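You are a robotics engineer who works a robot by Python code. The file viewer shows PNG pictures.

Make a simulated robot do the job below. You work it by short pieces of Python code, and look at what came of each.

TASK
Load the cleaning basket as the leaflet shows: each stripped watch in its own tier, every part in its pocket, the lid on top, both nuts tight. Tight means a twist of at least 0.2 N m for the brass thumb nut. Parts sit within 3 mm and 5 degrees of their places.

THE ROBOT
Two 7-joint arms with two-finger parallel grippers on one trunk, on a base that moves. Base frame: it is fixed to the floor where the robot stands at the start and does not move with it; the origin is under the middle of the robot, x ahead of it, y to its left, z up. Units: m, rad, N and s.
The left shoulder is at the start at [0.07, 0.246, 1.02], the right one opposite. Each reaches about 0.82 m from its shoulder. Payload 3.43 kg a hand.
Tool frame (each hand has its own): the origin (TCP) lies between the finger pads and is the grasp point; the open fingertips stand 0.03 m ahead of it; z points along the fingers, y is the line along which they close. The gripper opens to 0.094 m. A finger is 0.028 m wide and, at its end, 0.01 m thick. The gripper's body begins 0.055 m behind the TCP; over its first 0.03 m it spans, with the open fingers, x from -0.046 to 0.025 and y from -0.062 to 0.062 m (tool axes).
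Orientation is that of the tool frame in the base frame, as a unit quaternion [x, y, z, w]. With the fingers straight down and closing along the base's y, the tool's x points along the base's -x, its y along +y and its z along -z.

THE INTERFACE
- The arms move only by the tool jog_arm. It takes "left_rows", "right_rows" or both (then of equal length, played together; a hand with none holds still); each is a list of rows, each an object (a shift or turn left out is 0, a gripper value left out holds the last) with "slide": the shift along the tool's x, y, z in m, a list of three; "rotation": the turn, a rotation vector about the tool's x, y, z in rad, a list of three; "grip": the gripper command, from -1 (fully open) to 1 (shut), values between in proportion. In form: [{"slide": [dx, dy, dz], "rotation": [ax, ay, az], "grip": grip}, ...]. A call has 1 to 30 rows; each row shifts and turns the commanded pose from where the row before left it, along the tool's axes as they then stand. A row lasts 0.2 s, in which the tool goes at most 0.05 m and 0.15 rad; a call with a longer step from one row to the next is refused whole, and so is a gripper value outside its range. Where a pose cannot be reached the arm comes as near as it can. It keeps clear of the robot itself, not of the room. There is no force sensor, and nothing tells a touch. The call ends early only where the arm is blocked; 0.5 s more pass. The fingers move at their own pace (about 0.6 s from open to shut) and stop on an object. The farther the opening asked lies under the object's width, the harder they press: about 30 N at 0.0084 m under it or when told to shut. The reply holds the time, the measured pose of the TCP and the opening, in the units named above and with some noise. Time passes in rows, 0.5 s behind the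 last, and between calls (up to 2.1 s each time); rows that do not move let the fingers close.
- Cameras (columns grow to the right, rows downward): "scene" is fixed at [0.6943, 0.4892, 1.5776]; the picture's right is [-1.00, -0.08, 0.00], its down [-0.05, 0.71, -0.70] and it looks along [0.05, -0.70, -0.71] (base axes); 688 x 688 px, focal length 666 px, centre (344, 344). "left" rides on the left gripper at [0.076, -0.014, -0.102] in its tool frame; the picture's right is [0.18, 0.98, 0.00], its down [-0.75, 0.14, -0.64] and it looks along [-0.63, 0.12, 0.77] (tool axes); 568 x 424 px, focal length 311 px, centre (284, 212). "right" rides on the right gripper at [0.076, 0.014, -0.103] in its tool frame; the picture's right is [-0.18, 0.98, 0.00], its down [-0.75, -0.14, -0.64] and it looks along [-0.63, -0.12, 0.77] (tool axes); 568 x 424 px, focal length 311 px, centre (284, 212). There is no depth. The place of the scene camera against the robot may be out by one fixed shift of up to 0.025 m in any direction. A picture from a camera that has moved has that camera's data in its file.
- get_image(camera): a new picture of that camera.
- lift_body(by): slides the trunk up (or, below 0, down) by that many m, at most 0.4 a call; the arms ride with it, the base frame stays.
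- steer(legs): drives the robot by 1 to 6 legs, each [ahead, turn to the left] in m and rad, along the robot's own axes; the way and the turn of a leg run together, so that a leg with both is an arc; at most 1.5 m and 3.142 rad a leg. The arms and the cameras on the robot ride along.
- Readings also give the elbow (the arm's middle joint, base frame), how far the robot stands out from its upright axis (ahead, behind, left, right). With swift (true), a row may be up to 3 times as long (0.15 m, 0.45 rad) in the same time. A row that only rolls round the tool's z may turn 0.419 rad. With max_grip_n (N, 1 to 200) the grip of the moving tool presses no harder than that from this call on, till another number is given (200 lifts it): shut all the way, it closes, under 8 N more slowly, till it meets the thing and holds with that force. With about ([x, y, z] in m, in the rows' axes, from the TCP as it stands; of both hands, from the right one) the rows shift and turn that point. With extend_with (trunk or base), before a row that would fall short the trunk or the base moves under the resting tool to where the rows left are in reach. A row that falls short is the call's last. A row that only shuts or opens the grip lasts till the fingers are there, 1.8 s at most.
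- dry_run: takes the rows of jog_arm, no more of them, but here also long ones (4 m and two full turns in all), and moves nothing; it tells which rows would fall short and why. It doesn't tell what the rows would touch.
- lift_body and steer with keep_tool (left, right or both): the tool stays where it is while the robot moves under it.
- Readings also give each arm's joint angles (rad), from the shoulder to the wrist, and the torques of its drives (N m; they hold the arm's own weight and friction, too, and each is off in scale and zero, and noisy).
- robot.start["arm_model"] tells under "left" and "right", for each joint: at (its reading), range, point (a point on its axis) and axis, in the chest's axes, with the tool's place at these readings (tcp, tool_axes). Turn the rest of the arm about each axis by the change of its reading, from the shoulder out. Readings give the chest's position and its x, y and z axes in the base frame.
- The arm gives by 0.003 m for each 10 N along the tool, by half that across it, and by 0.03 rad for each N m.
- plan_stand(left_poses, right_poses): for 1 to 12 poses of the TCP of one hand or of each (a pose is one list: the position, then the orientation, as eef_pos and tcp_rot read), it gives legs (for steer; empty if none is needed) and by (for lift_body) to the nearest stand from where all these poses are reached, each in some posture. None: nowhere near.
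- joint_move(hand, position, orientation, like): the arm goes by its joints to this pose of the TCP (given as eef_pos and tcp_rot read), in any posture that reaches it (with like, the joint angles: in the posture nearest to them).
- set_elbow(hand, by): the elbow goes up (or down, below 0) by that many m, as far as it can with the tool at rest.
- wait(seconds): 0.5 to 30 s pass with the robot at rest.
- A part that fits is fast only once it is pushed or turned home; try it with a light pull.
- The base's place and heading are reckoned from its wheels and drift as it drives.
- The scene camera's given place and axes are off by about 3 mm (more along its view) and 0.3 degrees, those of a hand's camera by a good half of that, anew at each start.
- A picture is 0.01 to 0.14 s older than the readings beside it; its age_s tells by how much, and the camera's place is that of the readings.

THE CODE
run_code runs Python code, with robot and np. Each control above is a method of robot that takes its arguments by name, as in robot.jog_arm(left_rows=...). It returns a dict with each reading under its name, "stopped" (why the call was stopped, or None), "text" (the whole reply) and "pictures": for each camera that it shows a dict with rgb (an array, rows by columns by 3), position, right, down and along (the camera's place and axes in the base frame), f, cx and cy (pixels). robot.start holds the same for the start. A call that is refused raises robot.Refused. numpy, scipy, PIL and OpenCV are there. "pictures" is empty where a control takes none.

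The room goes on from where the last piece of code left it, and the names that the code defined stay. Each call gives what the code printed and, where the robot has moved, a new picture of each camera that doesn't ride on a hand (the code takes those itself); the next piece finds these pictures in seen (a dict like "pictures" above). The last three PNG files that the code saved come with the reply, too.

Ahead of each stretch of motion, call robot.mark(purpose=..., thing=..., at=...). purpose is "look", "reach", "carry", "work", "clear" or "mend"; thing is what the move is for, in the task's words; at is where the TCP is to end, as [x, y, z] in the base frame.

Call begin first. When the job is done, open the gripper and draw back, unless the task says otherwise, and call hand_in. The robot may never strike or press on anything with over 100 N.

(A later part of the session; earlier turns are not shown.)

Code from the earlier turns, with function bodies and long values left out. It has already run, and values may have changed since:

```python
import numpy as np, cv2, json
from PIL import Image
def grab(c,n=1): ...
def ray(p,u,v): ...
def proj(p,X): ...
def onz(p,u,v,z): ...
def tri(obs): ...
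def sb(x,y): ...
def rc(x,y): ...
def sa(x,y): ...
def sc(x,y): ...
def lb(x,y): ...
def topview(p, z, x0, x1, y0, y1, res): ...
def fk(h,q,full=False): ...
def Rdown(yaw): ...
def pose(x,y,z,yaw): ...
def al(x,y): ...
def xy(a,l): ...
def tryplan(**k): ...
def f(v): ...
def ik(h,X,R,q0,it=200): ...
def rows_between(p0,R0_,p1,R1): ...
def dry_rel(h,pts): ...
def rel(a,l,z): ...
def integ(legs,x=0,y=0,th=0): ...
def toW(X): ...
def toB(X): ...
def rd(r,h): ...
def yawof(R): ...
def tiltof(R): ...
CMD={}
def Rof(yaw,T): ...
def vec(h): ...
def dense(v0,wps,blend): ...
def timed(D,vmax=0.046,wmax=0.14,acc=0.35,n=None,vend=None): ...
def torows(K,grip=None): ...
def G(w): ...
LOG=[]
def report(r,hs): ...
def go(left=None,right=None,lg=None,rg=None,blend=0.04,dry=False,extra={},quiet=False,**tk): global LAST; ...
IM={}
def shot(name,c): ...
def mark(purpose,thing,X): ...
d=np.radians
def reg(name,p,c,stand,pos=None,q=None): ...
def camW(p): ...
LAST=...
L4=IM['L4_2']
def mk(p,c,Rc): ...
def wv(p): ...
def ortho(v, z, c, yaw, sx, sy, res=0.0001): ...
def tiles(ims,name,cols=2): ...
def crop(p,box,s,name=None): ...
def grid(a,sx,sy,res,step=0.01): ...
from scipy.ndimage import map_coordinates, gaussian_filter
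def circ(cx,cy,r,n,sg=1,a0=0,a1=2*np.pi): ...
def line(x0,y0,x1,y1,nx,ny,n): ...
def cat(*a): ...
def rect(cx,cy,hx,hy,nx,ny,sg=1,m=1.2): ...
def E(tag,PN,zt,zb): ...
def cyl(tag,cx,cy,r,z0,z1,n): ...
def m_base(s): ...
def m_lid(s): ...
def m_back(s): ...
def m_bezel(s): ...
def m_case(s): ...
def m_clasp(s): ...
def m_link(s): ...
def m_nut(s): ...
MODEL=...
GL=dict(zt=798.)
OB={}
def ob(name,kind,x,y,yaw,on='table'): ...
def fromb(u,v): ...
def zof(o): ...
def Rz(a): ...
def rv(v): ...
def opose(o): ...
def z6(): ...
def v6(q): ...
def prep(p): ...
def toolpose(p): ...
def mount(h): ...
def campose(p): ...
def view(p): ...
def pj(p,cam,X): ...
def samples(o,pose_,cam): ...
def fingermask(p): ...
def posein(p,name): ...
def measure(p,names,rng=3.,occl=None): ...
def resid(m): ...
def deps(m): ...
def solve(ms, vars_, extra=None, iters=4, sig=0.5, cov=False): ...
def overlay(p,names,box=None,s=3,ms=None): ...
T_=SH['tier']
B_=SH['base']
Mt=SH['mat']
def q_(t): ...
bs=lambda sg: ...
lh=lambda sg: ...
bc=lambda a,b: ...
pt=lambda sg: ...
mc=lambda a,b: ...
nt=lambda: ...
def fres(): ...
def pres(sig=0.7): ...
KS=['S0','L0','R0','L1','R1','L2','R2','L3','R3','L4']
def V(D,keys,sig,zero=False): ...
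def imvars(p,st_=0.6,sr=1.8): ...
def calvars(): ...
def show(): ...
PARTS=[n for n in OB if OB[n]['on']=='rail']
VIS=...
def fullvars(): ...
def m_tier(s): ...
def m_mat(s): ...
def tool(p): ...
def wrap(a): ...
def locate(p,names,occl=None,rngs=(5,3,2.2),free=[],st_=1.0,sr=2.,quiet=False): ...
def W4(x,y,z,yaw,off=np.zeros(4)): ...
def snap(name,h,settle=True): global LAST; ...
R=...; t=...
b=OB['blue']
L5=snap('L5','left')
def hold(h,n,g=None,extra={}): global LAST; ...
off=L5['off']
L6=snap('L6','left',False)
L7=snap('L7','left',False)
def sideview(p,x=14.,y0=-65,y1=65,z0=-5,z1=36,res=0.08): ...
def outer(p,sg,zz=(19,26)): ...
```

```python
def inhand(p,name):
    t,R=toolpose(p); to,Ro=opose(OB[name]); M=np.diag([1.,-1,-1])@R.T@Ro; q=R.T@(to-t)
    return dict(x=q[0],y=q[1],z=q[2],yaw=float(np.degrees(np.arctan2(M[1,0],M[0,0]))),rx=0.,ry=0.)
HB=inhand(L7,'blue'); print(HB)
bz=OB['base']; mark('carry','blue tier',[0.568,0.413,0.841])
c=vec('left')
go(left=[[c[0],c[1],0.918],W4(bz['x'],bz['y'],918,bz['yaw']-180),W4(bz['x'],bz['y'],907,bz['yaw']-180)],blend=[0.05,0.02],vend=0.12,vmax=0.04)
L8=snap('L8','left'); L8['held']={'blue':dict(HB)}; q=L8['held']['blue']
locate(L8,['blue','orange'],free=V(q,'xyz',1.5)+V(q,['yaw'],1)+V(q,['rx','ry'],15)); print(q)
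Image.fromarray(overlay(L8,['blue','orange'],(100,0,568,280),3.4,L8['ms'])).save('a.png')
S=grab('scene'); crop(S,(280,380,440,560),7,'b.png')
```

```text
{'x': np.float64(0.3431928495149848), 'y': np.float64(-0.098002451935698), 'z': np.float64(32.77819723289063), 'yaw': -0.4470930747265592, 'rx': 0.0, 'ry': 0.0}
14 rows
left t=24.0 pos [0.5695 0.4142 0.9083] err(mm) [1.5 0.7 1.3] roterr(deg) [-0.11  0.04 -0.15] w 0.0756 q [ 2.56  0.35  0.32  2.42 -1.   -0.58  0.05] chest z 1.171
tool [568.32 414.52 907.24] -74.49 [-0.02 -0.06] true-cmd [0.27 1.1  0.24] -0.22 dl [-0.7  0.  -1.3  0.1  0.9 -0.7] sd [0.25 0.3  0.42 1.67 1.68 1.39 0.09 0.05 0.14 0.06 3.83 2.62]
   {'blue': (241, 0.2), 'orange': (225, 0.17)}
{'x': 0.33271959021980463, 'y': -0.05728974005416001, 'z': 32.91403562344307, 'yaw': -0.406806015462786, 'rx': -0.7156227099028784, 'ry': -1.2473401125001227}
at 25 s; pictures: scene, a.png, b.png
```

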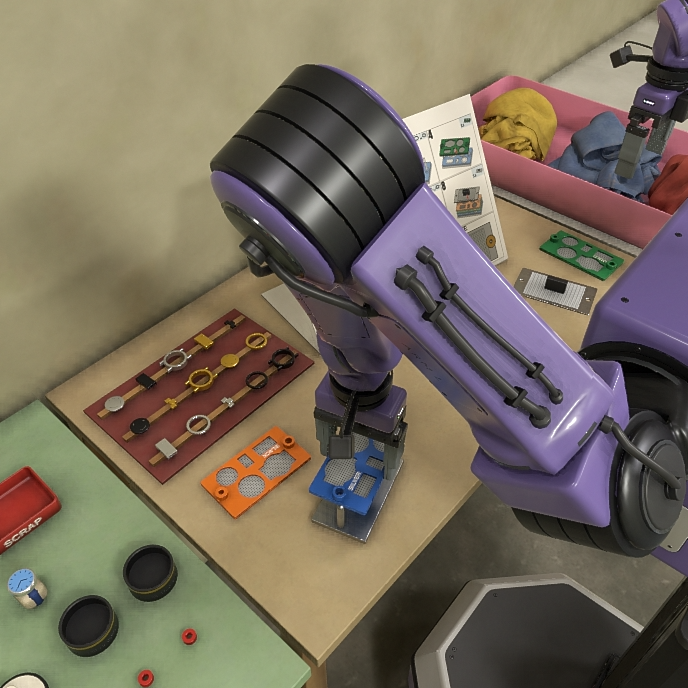

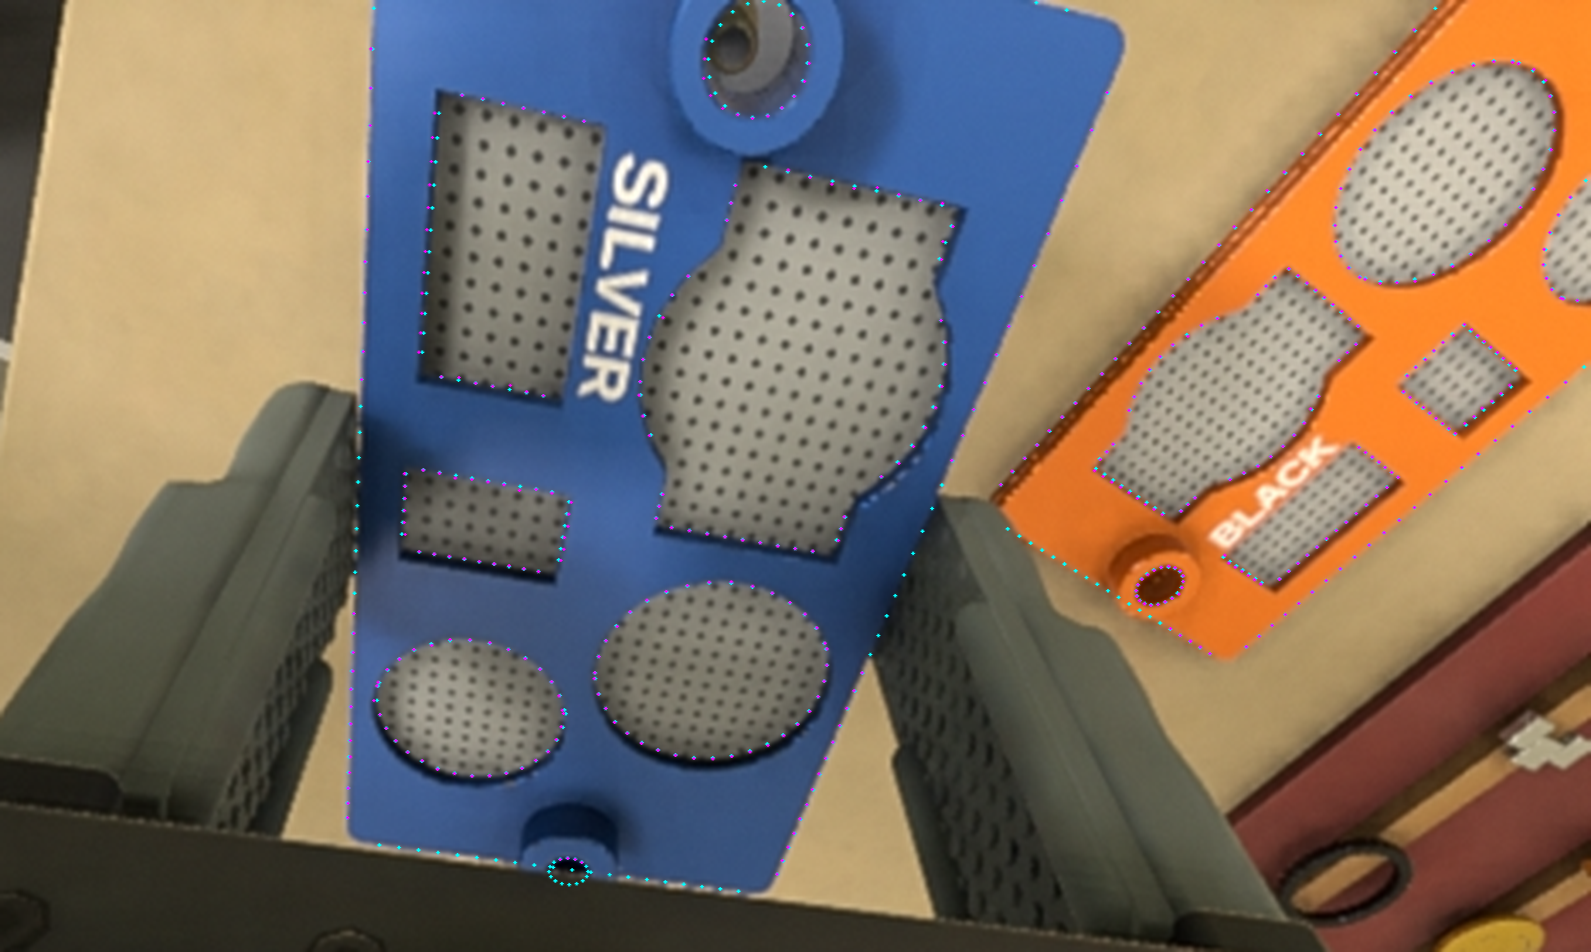

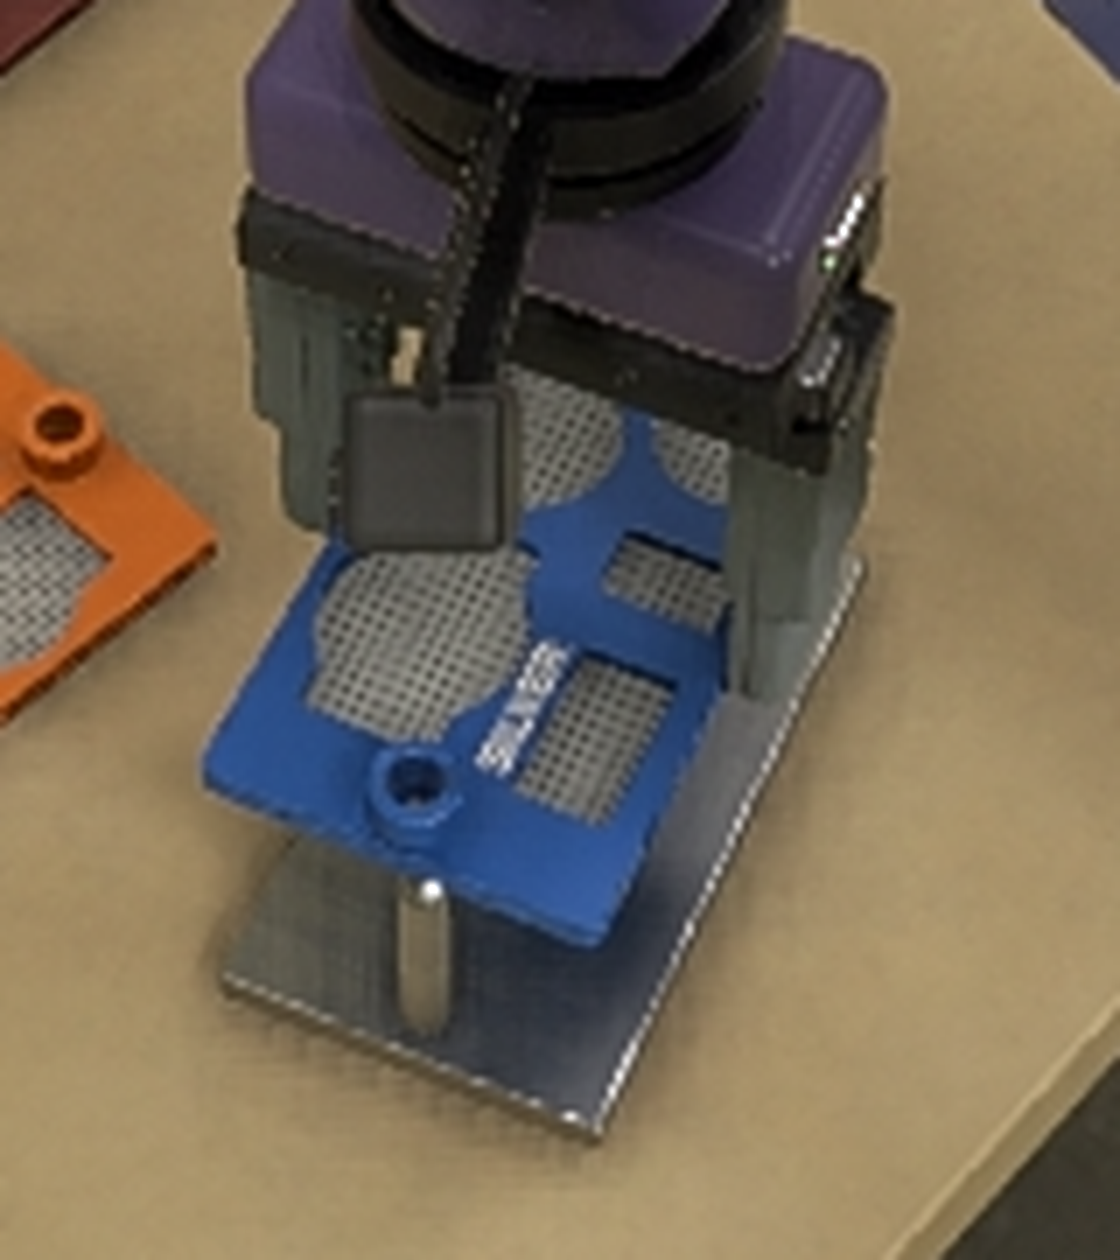

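```python
def holes(p,name,ref='base'):
    t,R=posein(p,name); tb,Rb=opose(OB[ref]); out=[]
    for sg in(1,-1): out.append(R@[sg*T_['hx'],0,0]+t-(Rb@[sg*T_['hx'],0,B_['h']]+tb))
    return np.array(out)
print(holes(L8,'blue'))
tb,Rb=opose(OB['base']); tip=Rb@[T_['hx'],0,B_['h']]+tb
print(pj(L8,campose(L8),tip), onz(view(L8),315.6,13.8,tip[2])-tip)
a=np.array(crop(L8,(295,0,355,45),20))
for X,rr,col in((tip,2,(255,0,0)),(tip-[0,0,2],3,(0,255,0))):
    for u in pj(L8,campose(L8),X+np.c_[circ(0,0,rr,24)[0],np.zeros(24)]): cv2.circle(a,tuple(np.int32((u-[295,0])*20)),2,col,-1)
t,R=posein(L8,'blue')
for u in pj(L8,campose(L8),(R@[T_['hx'],0,0]+t)+np.c_[circ(0,0,4.8,24)[0],np.zeros(24)]): cv2.circle(a,tuple(np.int32((u-[295,0])*20)),2,(255,255,0),-1)
Image.fromarray(a).save('a.png')
```

```text
[[ 0.7324  1.5394  5.2317]
 [-0.5046  1.1986  5.4873]]
[314.335   13.0977] [0.5418 0.0132 0.    ]
at 25 s; pictures: a.png
```

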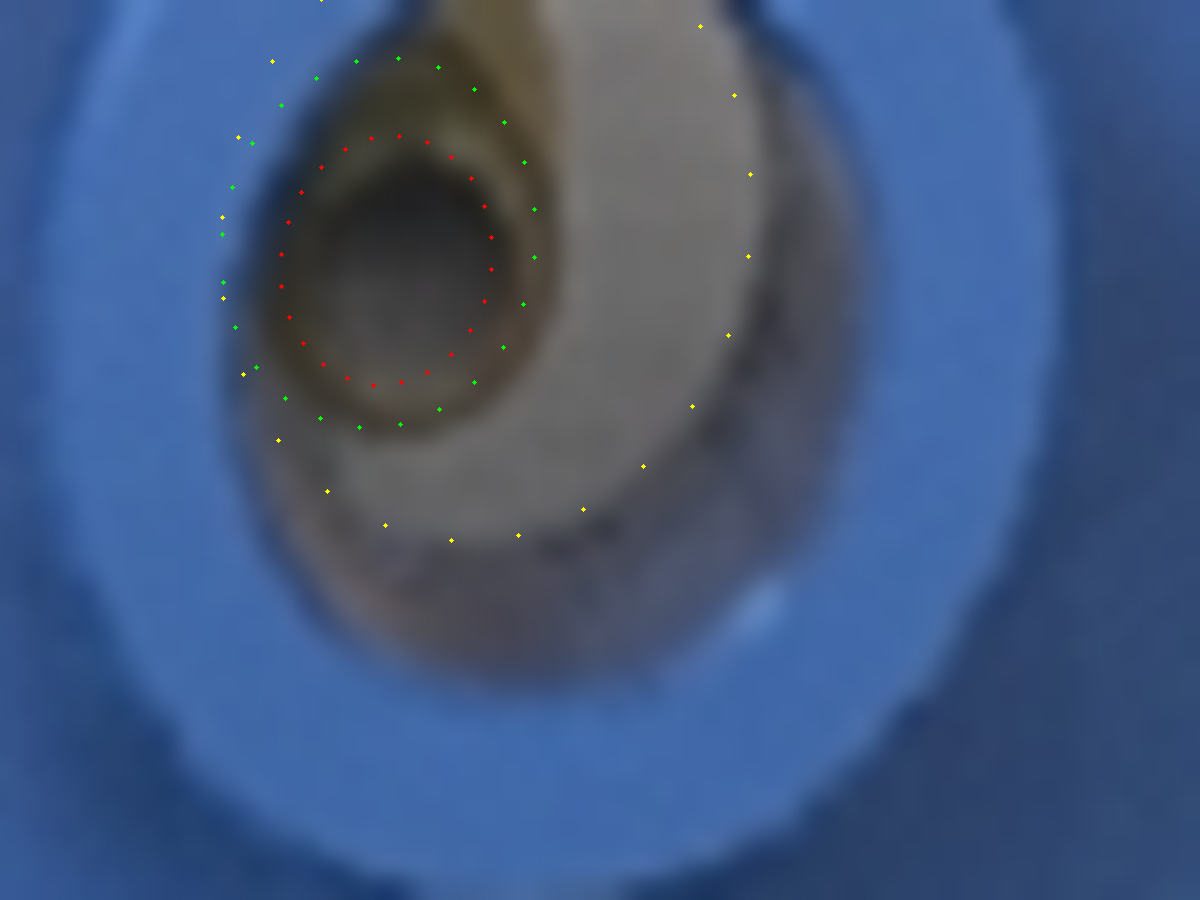

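```python
def nudge(h,dx=0,dy=0,dz=0,dyaw=0): c=vec(h); return [c[0]+dx/1000,c[1]+dy/1000,c[2]+dz/1000,c[3]+d(dyaw)]
go(left=[nudge('left',0.25,-1.35,-3.8,0.55)],acc=0.05)
def chk(name,h,obj,refs,prev,tilt=15):
    p=snap(name,h); p['held']={obj:dict(prev)}; q=p['held'][obj]
    locate(p,[obj]+refs,free=V(q,'xyz',1.5)+V(q,['yaw'],1)+V(q,['rx','ry'],tilt)); print({k:round(v,2) for k,v in q.items()}); return p,q
L9,q=chk('L9','left','blue',['orange'],q); print(holes(L9,'blue'))
def holeview(p,name,box=(295,0,355,45),s=20,sg=1):
    a=np.array(crop(p,box,s)); tb,Rb=opose(OB['base']); tip=Rb@[sg*T_['hx'],0,B_['h']]+tb; t,R=posein(p,name)
    for X,rr,col in((tip,1.7,(255,0,0)),(tip-[0,0,2],3,(0,255,0)),(R@[sg*T_['hx'],0,0]+t,4.8 if sg>0 and name!='lid' else 3.4,(255,255,0))):
        for u in pj(p,campose(p),X+np.c_[circ(0,0,rr,24)[0],np.zeros(24)]): cv2.circle(a,tuple(np.int32((u-box[:2])*s)),2,col,-1)
    return a
Image.fromarray(holeview(L9,'blue')).save('a.png')
```

```text
3 rows
left t=25.6 pos [0.5678 0.413  0.9032] err(mm) [-0.5  1.  -0. ] roterr(deg) [-0.22  0.07 -0.29] w 0.0756 q [ 2.54  0.32  0.32  2.41 -1.02 -0.56  0.07] chest z 1.171
tool [568.28 413.16 902.73] -74.05 [-0.06 -0.13] true-cmd [-0.02  1.08 -0.47] -0.33 dl [ 0.8 -0.1 -1.   0.3  0.3 -1. ] sd [0.25 0.29 0.41 1.67 1.68 1.42 0.09 0.05 0.14 0.06 3.82 2.62]
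   {'blue': (243, 0.19), 'orange': (219, 0.18)}
{'x': 0.33, 'y': -0.05, 'z': 32.92, 'yaw': -0.4, 'rx': -0.79, 'ry': -1.24}
[[ 0.2241  0.0101  0.6488]
 [-0.1296 -0.0883  1.0279]]
at 26 s; pictures: scene, a.png
```

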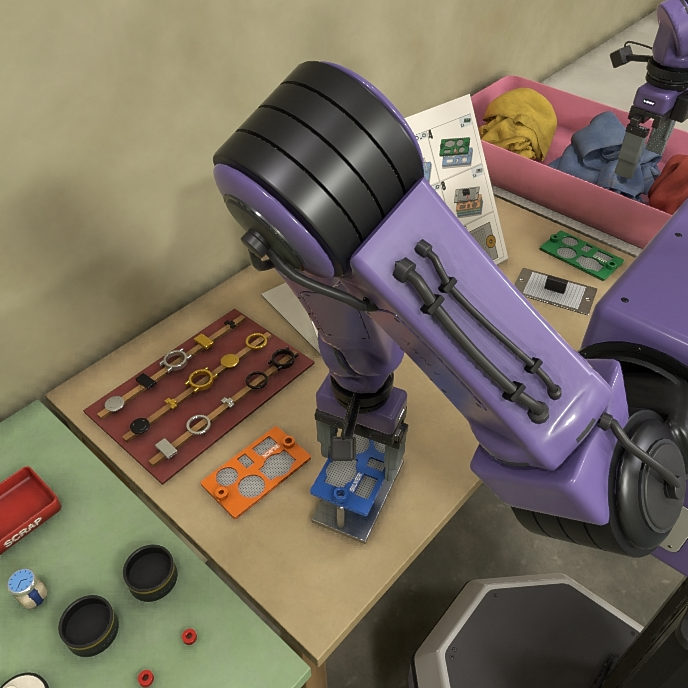

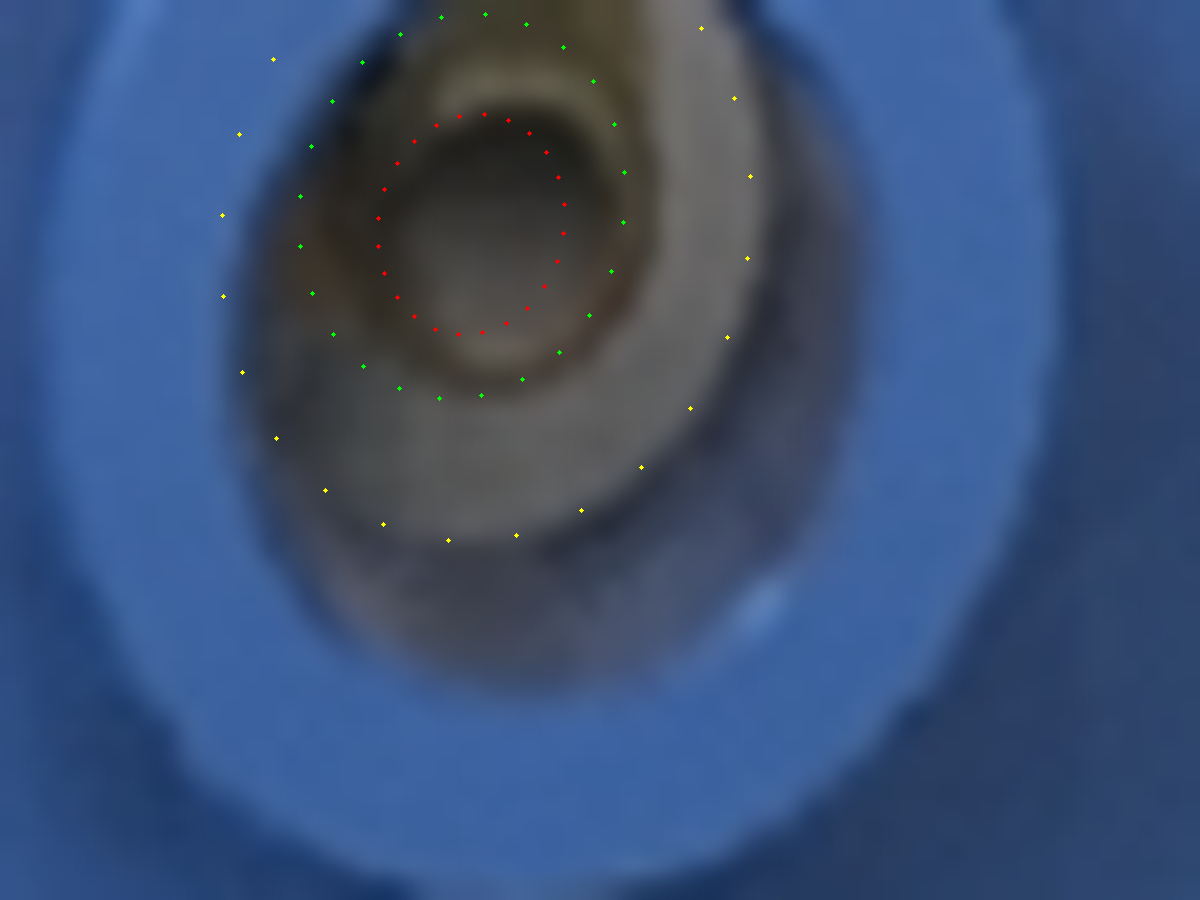

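```python
go(left=[nudge('left',0.3,0,-1.5),nudge('left',0.3,0,-20)],vmax=0.004,acc=0.5,blend=0.0005)
L10,q=chk('L10','left','blue',['orange'],q,40); print(holes(L10,'blue'))
Image.fromarray(overlay(L10,['blue','orange','base'],(100,0,568,280),3.4)).save('a.png')
S=grab('scene'); crop(S,(280,380,440,560),7,'b.png')
```

```text
7 rows
left t=27.7 pos [0.5688 0.4126 0.8828] err(mm) [ 0.2  0.6 -0.4] roterr(deg) [-0.25 -0.03 -0.29] w 0.0756 q [ 2.48  0.26  0.3   2.39 -1.09 -0.48  0.11] chest z 1.171
tool [568.9  412.6  882.65] -74.05 [ 0.02 -0.18] true-cmd [ 0.3   0.53 -0.55] -0.33 dl [ 0.7 -0.1 -0.2  0.3 -0.1 -1. ] sd [0.27 0.27 0.43 1.73 1.68 1.44 0.09 0.05 0.14 0.07 4.27 2.71]
   {'blue': (241, 0.2), 'orange': (186, 0.17)}
{'x': 0.32, 'y': -0.05, 'z': 32.93, 'yaw': -0.38, 'rx': -1.91, 'ry': -0.42}
[[  0.8803  -0.5885 -19.4569]
 [  0.5655  -0.6759 -19.032 ]]
at 28 s; pictures: scene, a.png, b.png
```

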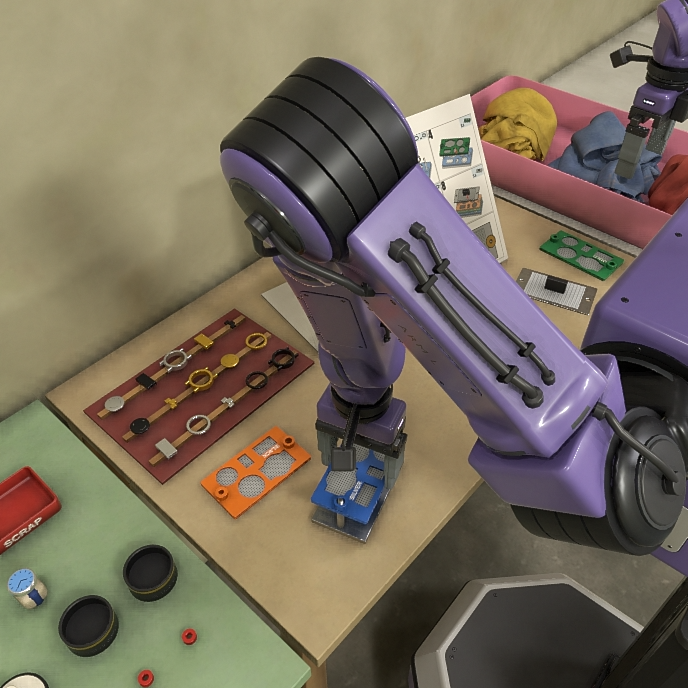

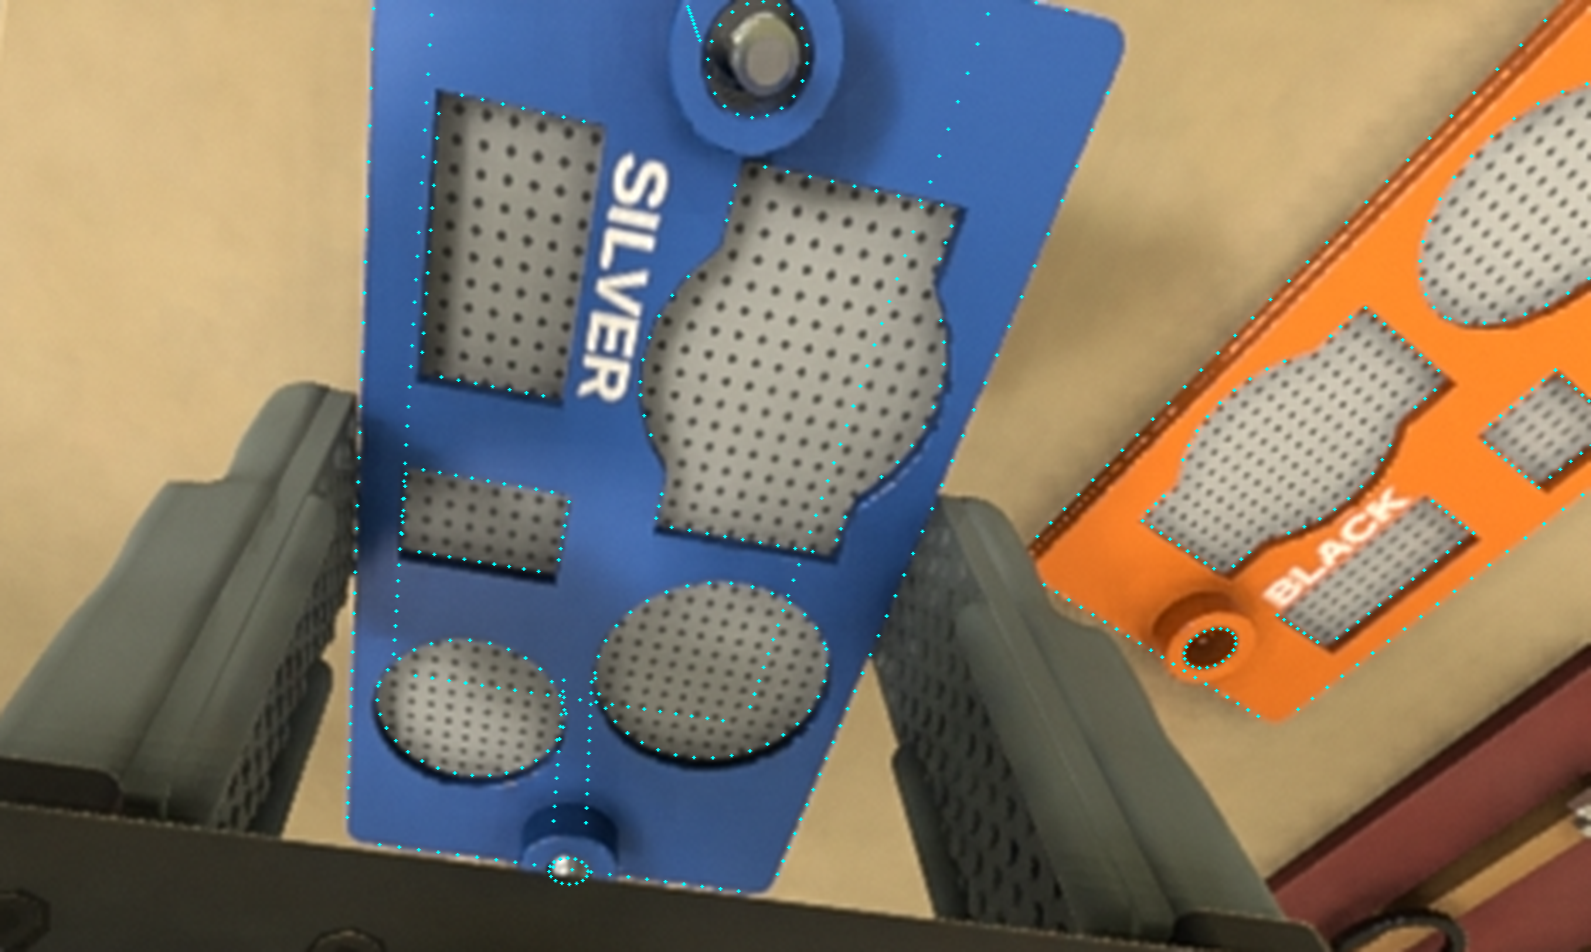

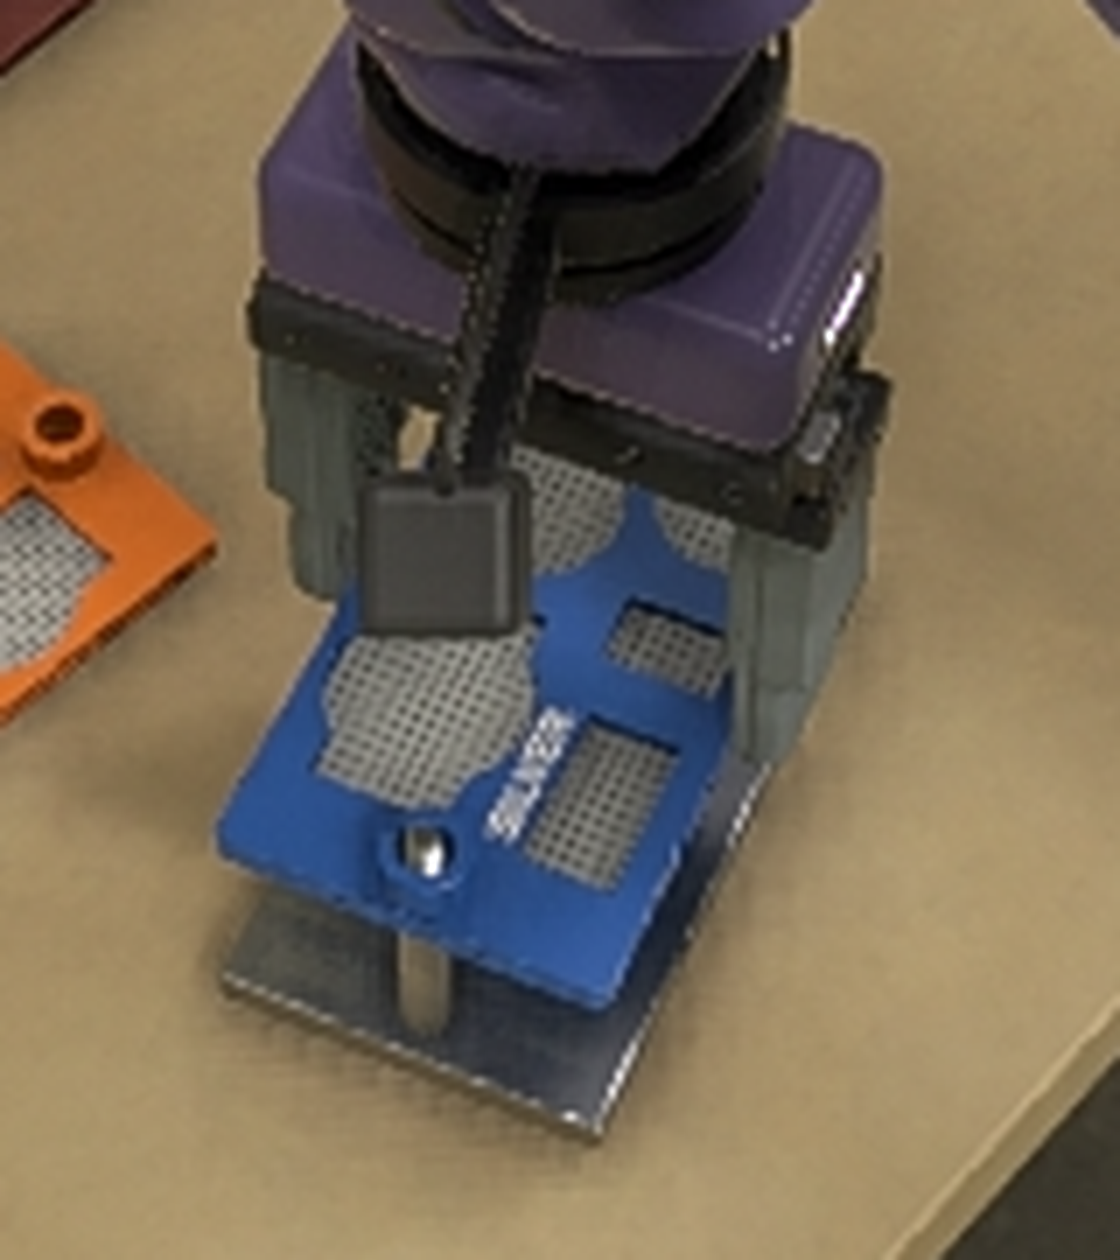

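```python
go(left=[nudge('left',-0.2,0.4,-2),nudge('left',-0.2,0.5,-42.3)],vmax=0.008,acc=0.3,vend=0.15,blend=0.0005)
L11,q=chk('L11','left','blue',['orange'],q,40); print(holes(L11,'blue'), posein(L11,'blue')[0])
Image.fromarray(overlay(L11,['blue','orange','base'],(100,0,568,280),3.4)).save('a.png')
S=grab('scene'); crop(S,(280,400,440,560),7,'b.png')
```

```text
11 rows
left t=31.0 pos [0.5677 0.4143 0.8437] err(mm) [-0.7  1.8  2.8] roterr(deg) [-0.33  0.11 -0.29] w 0.0756 q [ 2.36  0.12  0.25  2.33 -1.29 -0.31  0.24] chest z 1.171
tool [568.57 413.4  842.69] -74.03 [-0.15 -0.18] true-cmd [0.16 0.83 1.79] -0.3 dl [ 0.6 -0.7 -1.3  0.5  0.4 -0.9] sd [0.32 0.25 0.41 1.82 1.68 1.7  0.09 0.05 0.14 0.06 3.99 2.68]
   {'blue': (235, 0.17), 'orange': (115, 0.21)}
{'x': 0.4, 'y': -0.09, 'z': 32.79, 'yaw': -0.32, 'rx': -4.1, 'ry': 1.07}
[[  0.3048   0.2514 -59.1341]
 [  0.1608   0.2111 -58.9945]] [568.2874 413.6579 809.9021]
at 31 s; pictures: scene, a.png, b.png
```

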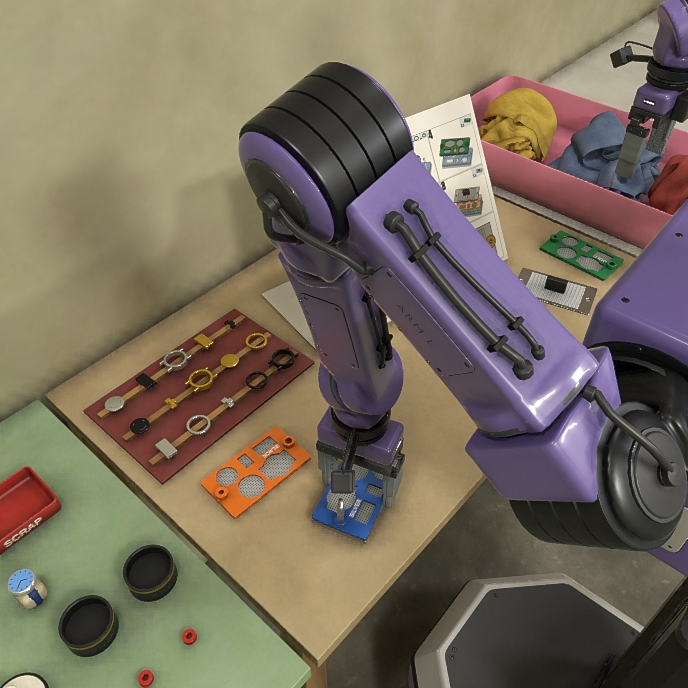

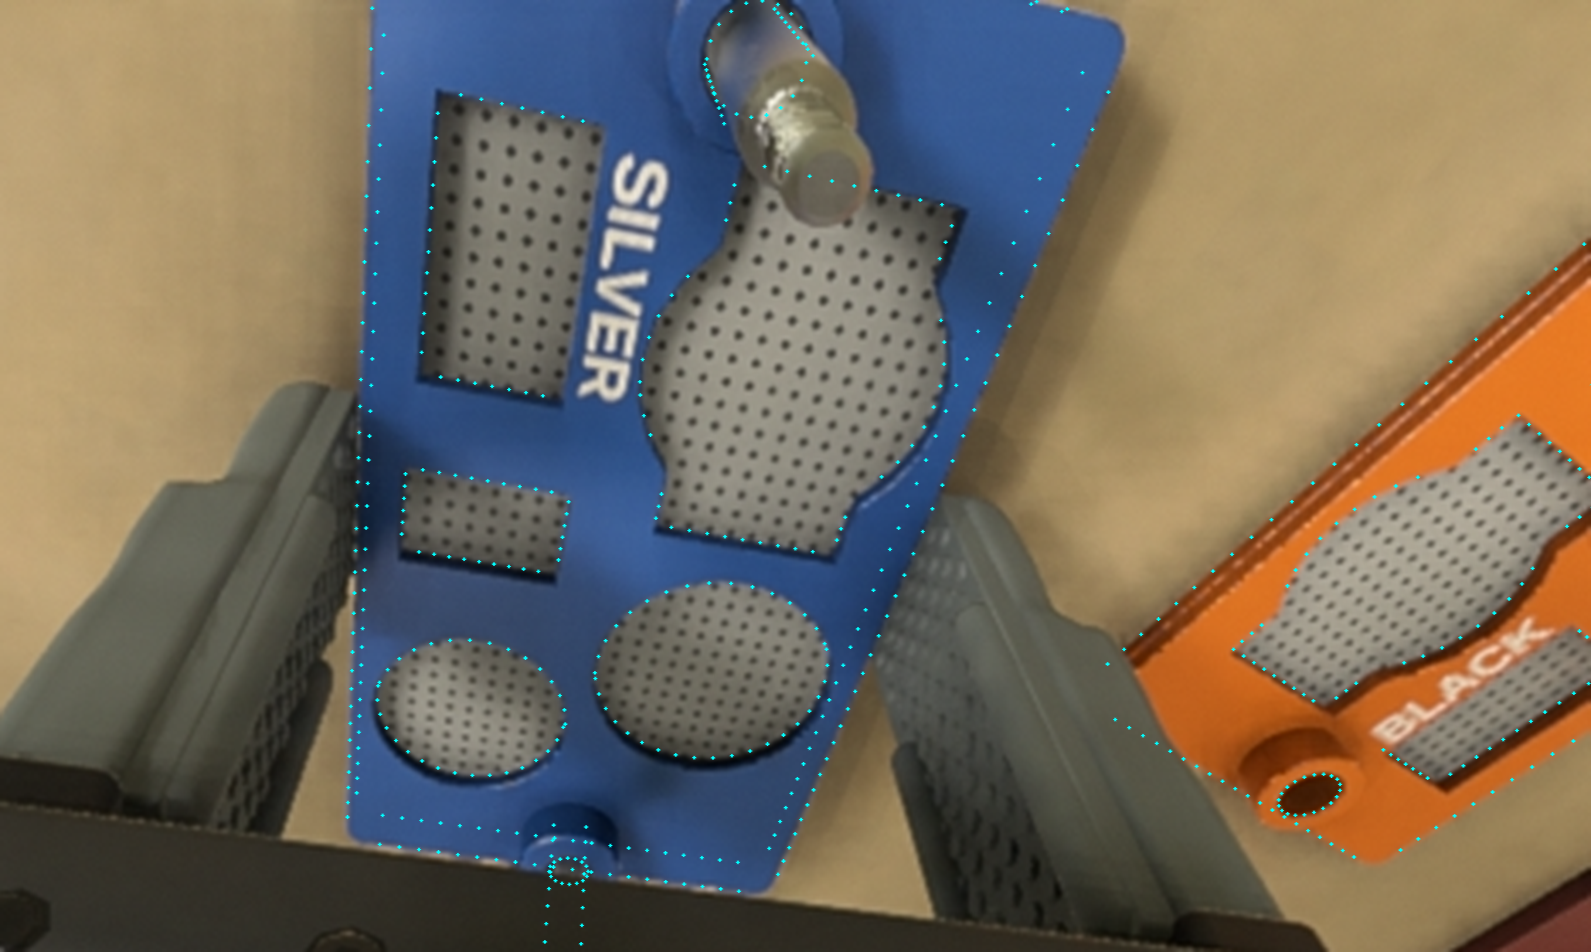

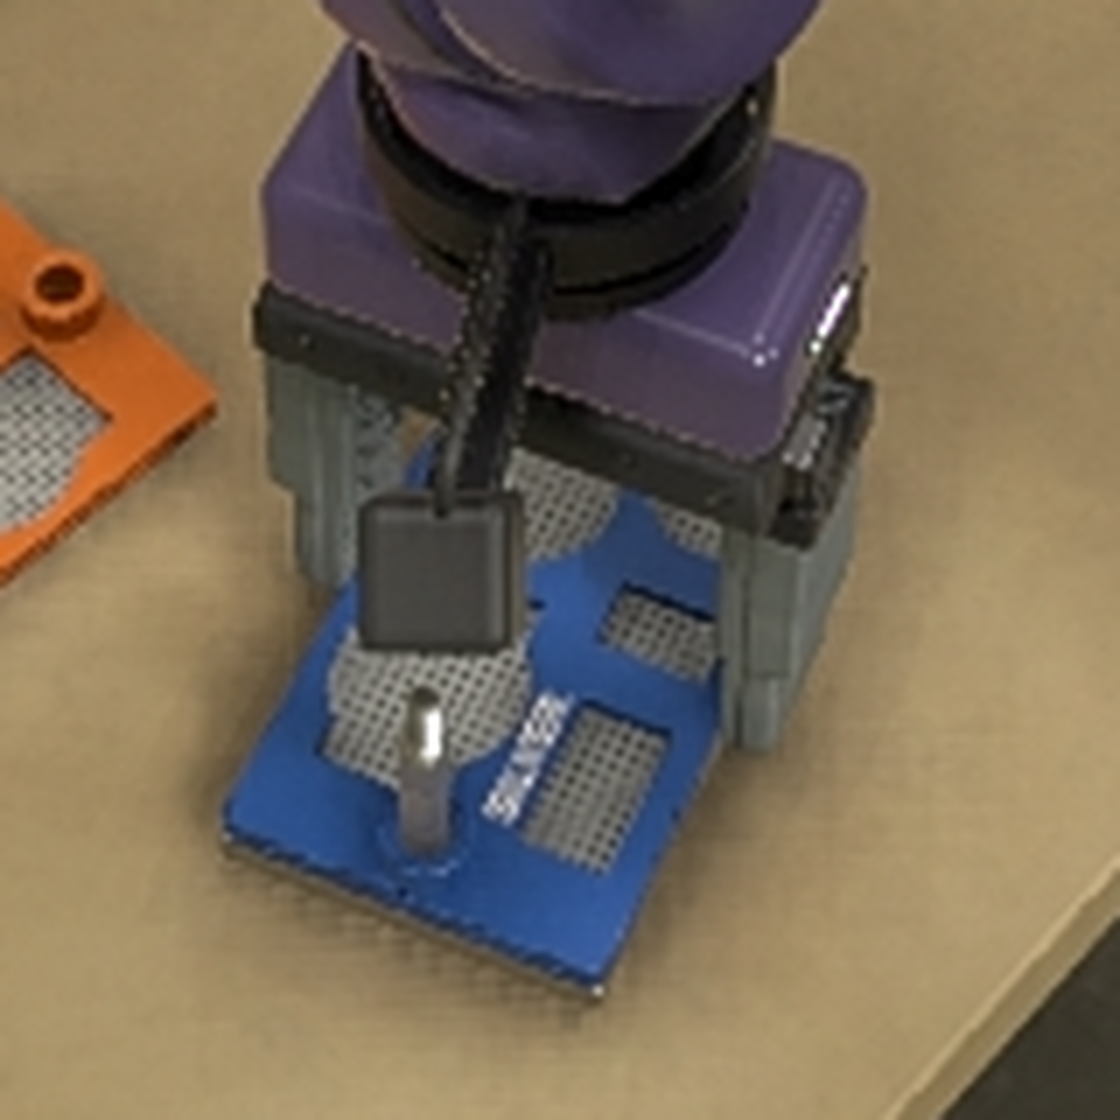

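```python
mark('clear','blue tier',[0.568,0.413,0.891])
hold('left',1,G(0.086))
L12=snap('L12','left',False)
r=robot.lift_body(by=0.05); LAST=r
for h in CMD: CMD[h]['p'][2]+=0.05
report(r,['left','right'])
L13=snap('L13','left')
t,R=posein(L11,'blue'); OB['blue'].update(x=t[0],y=t[1],yaw=105.65,on='stack',dz=t[2]-GL['zt'])
for p in (L12,L13):
    locate(p,['blue','orange'],free=V(OB['blue'],['x','y','yaw','dz'],3)); print(OB['blue'])
Image.fromarray(overlay(L13,['blue','orange','base'],(100,0,568,280),3.4)).save('a.png')
S=grab('scene'); crop(S,(290,420,420,555),10,'b.png')
```

```text
left t=32.0 pos [0.5682 0.4133 0.8404] err(mm) [-0.2  0.7 -0.5] roterr(deg) [-0.29  0.22 -0.29] w 0.0859 q [ 2.35  0.12  0.25  2.33 -1.3  -0.3   0.25] chest z 1.1708
left t=33.3 pos [0.5693 0.414  0.8926] err(mm) [0.9 1.4 1.7] roterr(deg) [-0.29  0.22 -0.29] w 0.0859 q [ 2.36  0.12  0.25  2.33 -1.29 -0.3   0.24] chest z 1.2185
right t=33.3 pos [ 0.5295 -0.2517  1.0904] err(mm) [-0.5 -1.7  0.4] roterr(deg) [ 0.03 -0.11  0.01] w 0.0938 q [ 2.15  2.05  1.34  2.23  0.51  2.56 -0.76] chest z 1.2185
tool [568.85 413.31 839.97] -74.04 [-0.2  -0.21] true-cmd [ 0.44  0.73 -0.93] -0.31 dl [ 0.5 -0.2 -1.1  0.9  0.9 -0.4] sd [0.35 0.26 0.43 1.52 1.57 1.77 0.37 0.26 0.12 0.43]
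   {'blue': (250, 0.2), 'orange': (95, 0.18)}
{'kind': 'tier', 'x': 568.4826512822605, 'y': 413.8348511754099, 'yaw': 105.65795068819392, 'on': 'stack', 'dz': 9.16897284335119}
tool [568.72 413.45 891.17] -74.03 [-0.18 -0.21] true-cmd [0.32 0.88 0.27] -0.31 dl [ 0.2 -0.2 -1.2  0.2  0.4 -1. ] sd [0.28 0.26 0.44 1.56 1.62 1.44 0.29 0.23 0.11 0.46]
   {'blue': (270, 0.17), 'orange': (186, 0.18)}
{'kind': 'tier', 'x': 568.0528709113952, 'y': 413.76960464697345, 'yaw': 105.7024171371557, 'on': 'stack', 'dz': 9.53586927629}
at 34 s; pictures: scene, a.png, b.png
```

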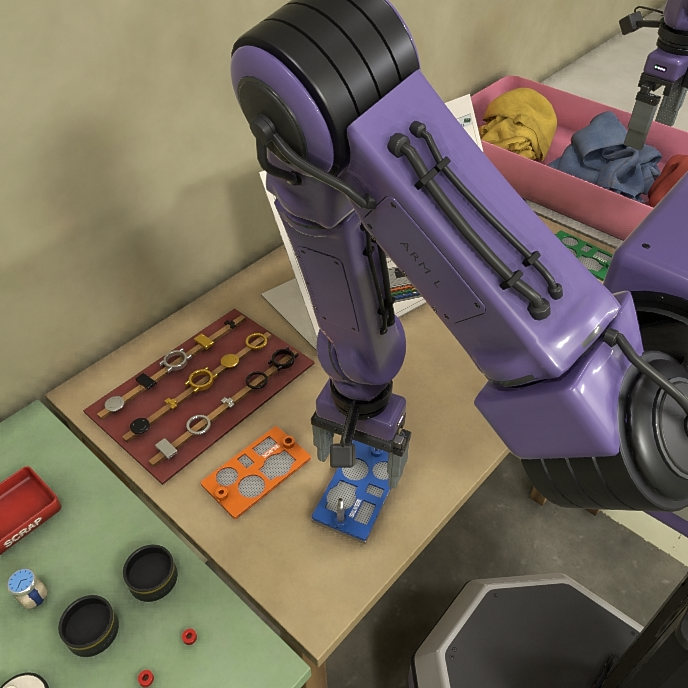

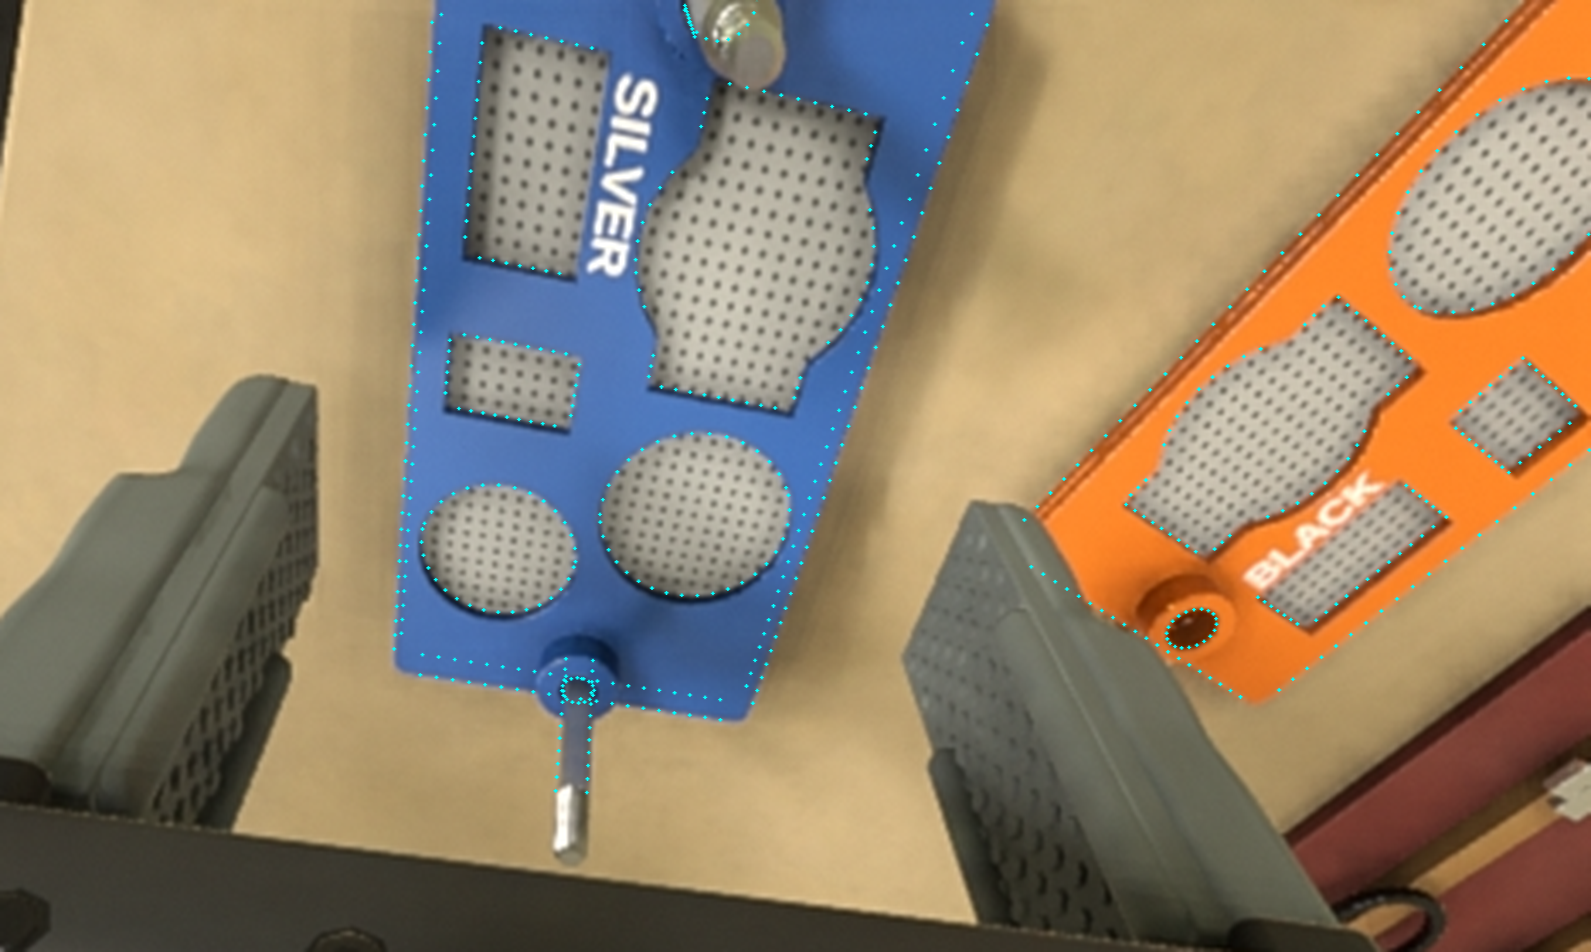

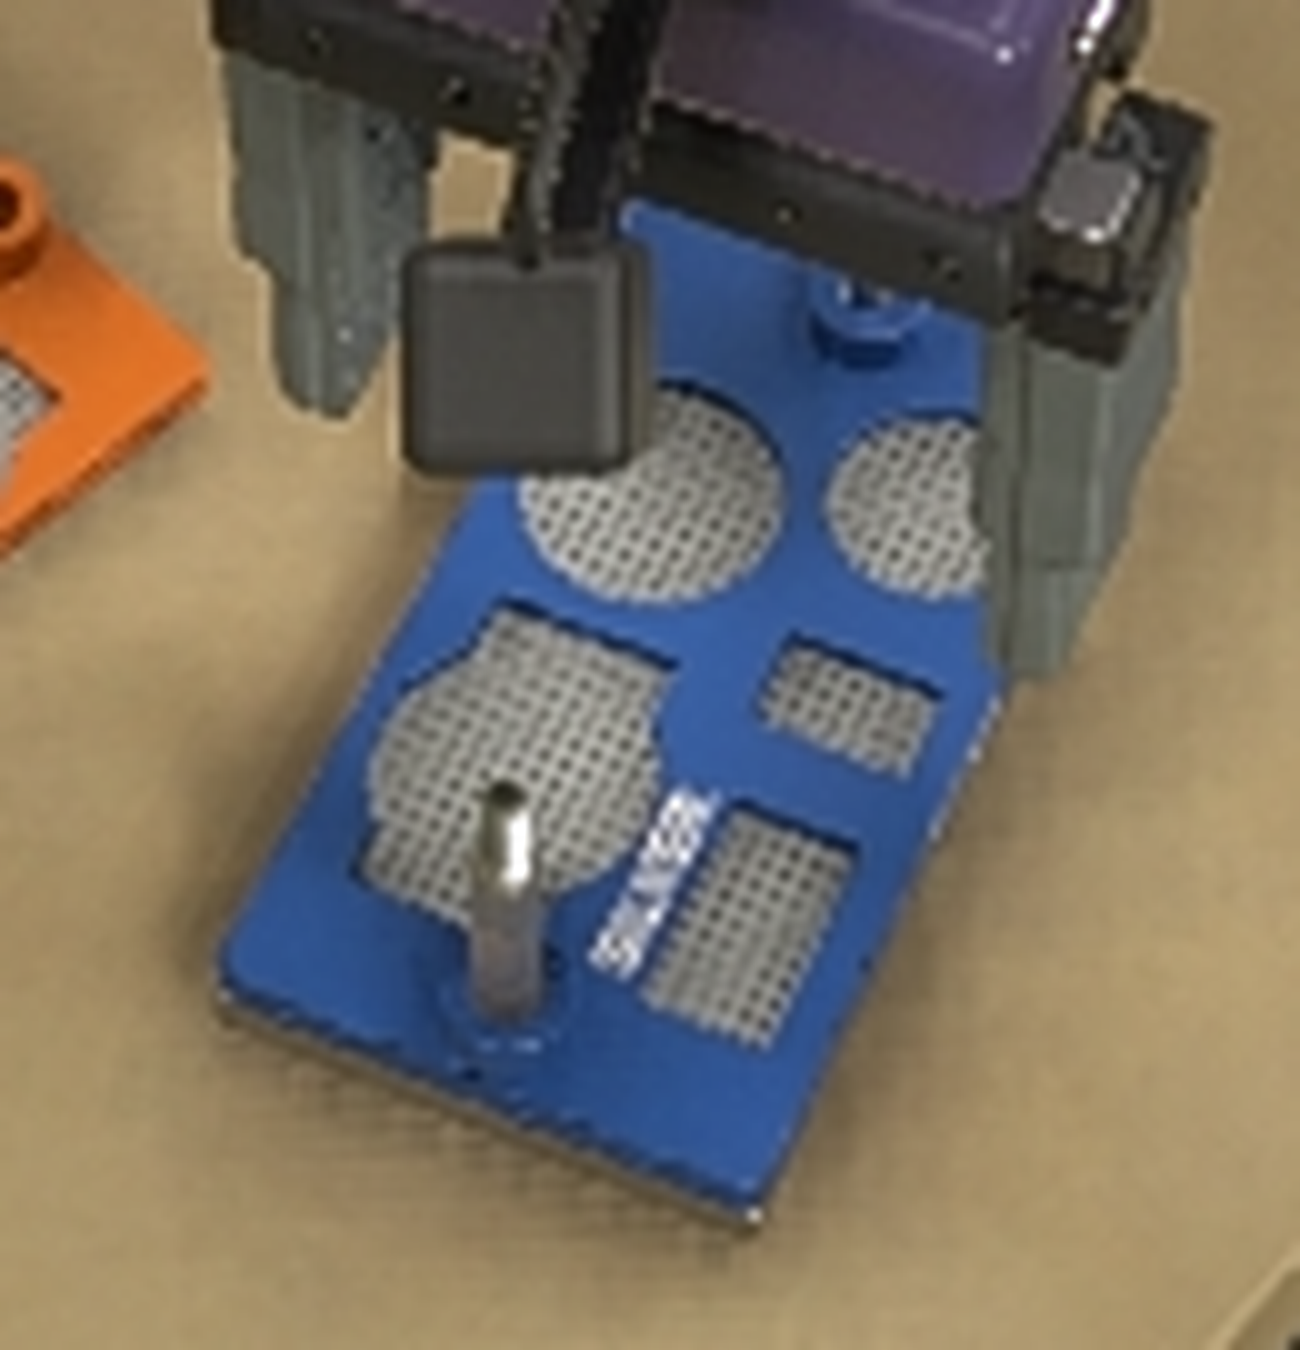

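```python
OB['blue'].update(x=568.3,y=413.8,yaw=105.68,dz=9.35)
ONMAT=list(PARTS)
def ramp(g0,g1,a=0.,b=0.6): return lambda i,n: g0+(g1-g0)*np.clip(((i+1)/n-a)/(b-a),0,1)
o=OB['Slink']; mark('reach','silver link',[o['x']/1000,o['y']/1000,0.844])
go(left=[W4(o['x']-25,o['y'],880,o['yaw']-180),W4(o['x'],o['y'],853,o['yaw']-180)],lg=ramp(G(0.086),G(0.032)),blend=0.05,vend=0.12)
P1=snap('P1','left'); locate(P1,['mat','orange']+ONMAT)
Image.fromarray(overlay(P1,['mat']+ONMAT,(0,0,568,290),2.8,P1['ms'])).save('a.png'); crop(P1,(220,90,350,200),10,'b.png')
```

```text
11 rows
left t=36.7 pos [0.8082 0.4262 0.8528] err(mm) [-0.2 -0.1 -0.2] roterr(deg) [-0.1   0.31 -0.12] w 0.0315 q [ 1.79  0.33  0.6   1.28 -0.71 -0.97 -0.7 ] chest z 1.2201
tool [808.43 426.25 852.57] -89.42 [-0.2  -0.07] true-cmd [ 0.03 -0.08 -0.43] 0.01 dl [ 0.2  0.3 -1.2  0.1 -0.7 -0. ] sd [0.06 0.06 0.06 1.15 0.63 0.46]
   {'mat': (83, 0.24), 'orange': (86, 0.27), 'Kbezel': (54, 0.24), 'Slink': (36, 0.2), 'Sbezel': (46, 0.54), 'Gcase': (73, 0.36), 'Glink': (34, 0.3), 'Gclasp': (48, 0.61), 'Scase': (96, 0.34), 'Kclasp': (6, 0.63)}
at 37 s; pictures: scene, a.png, b.png
```

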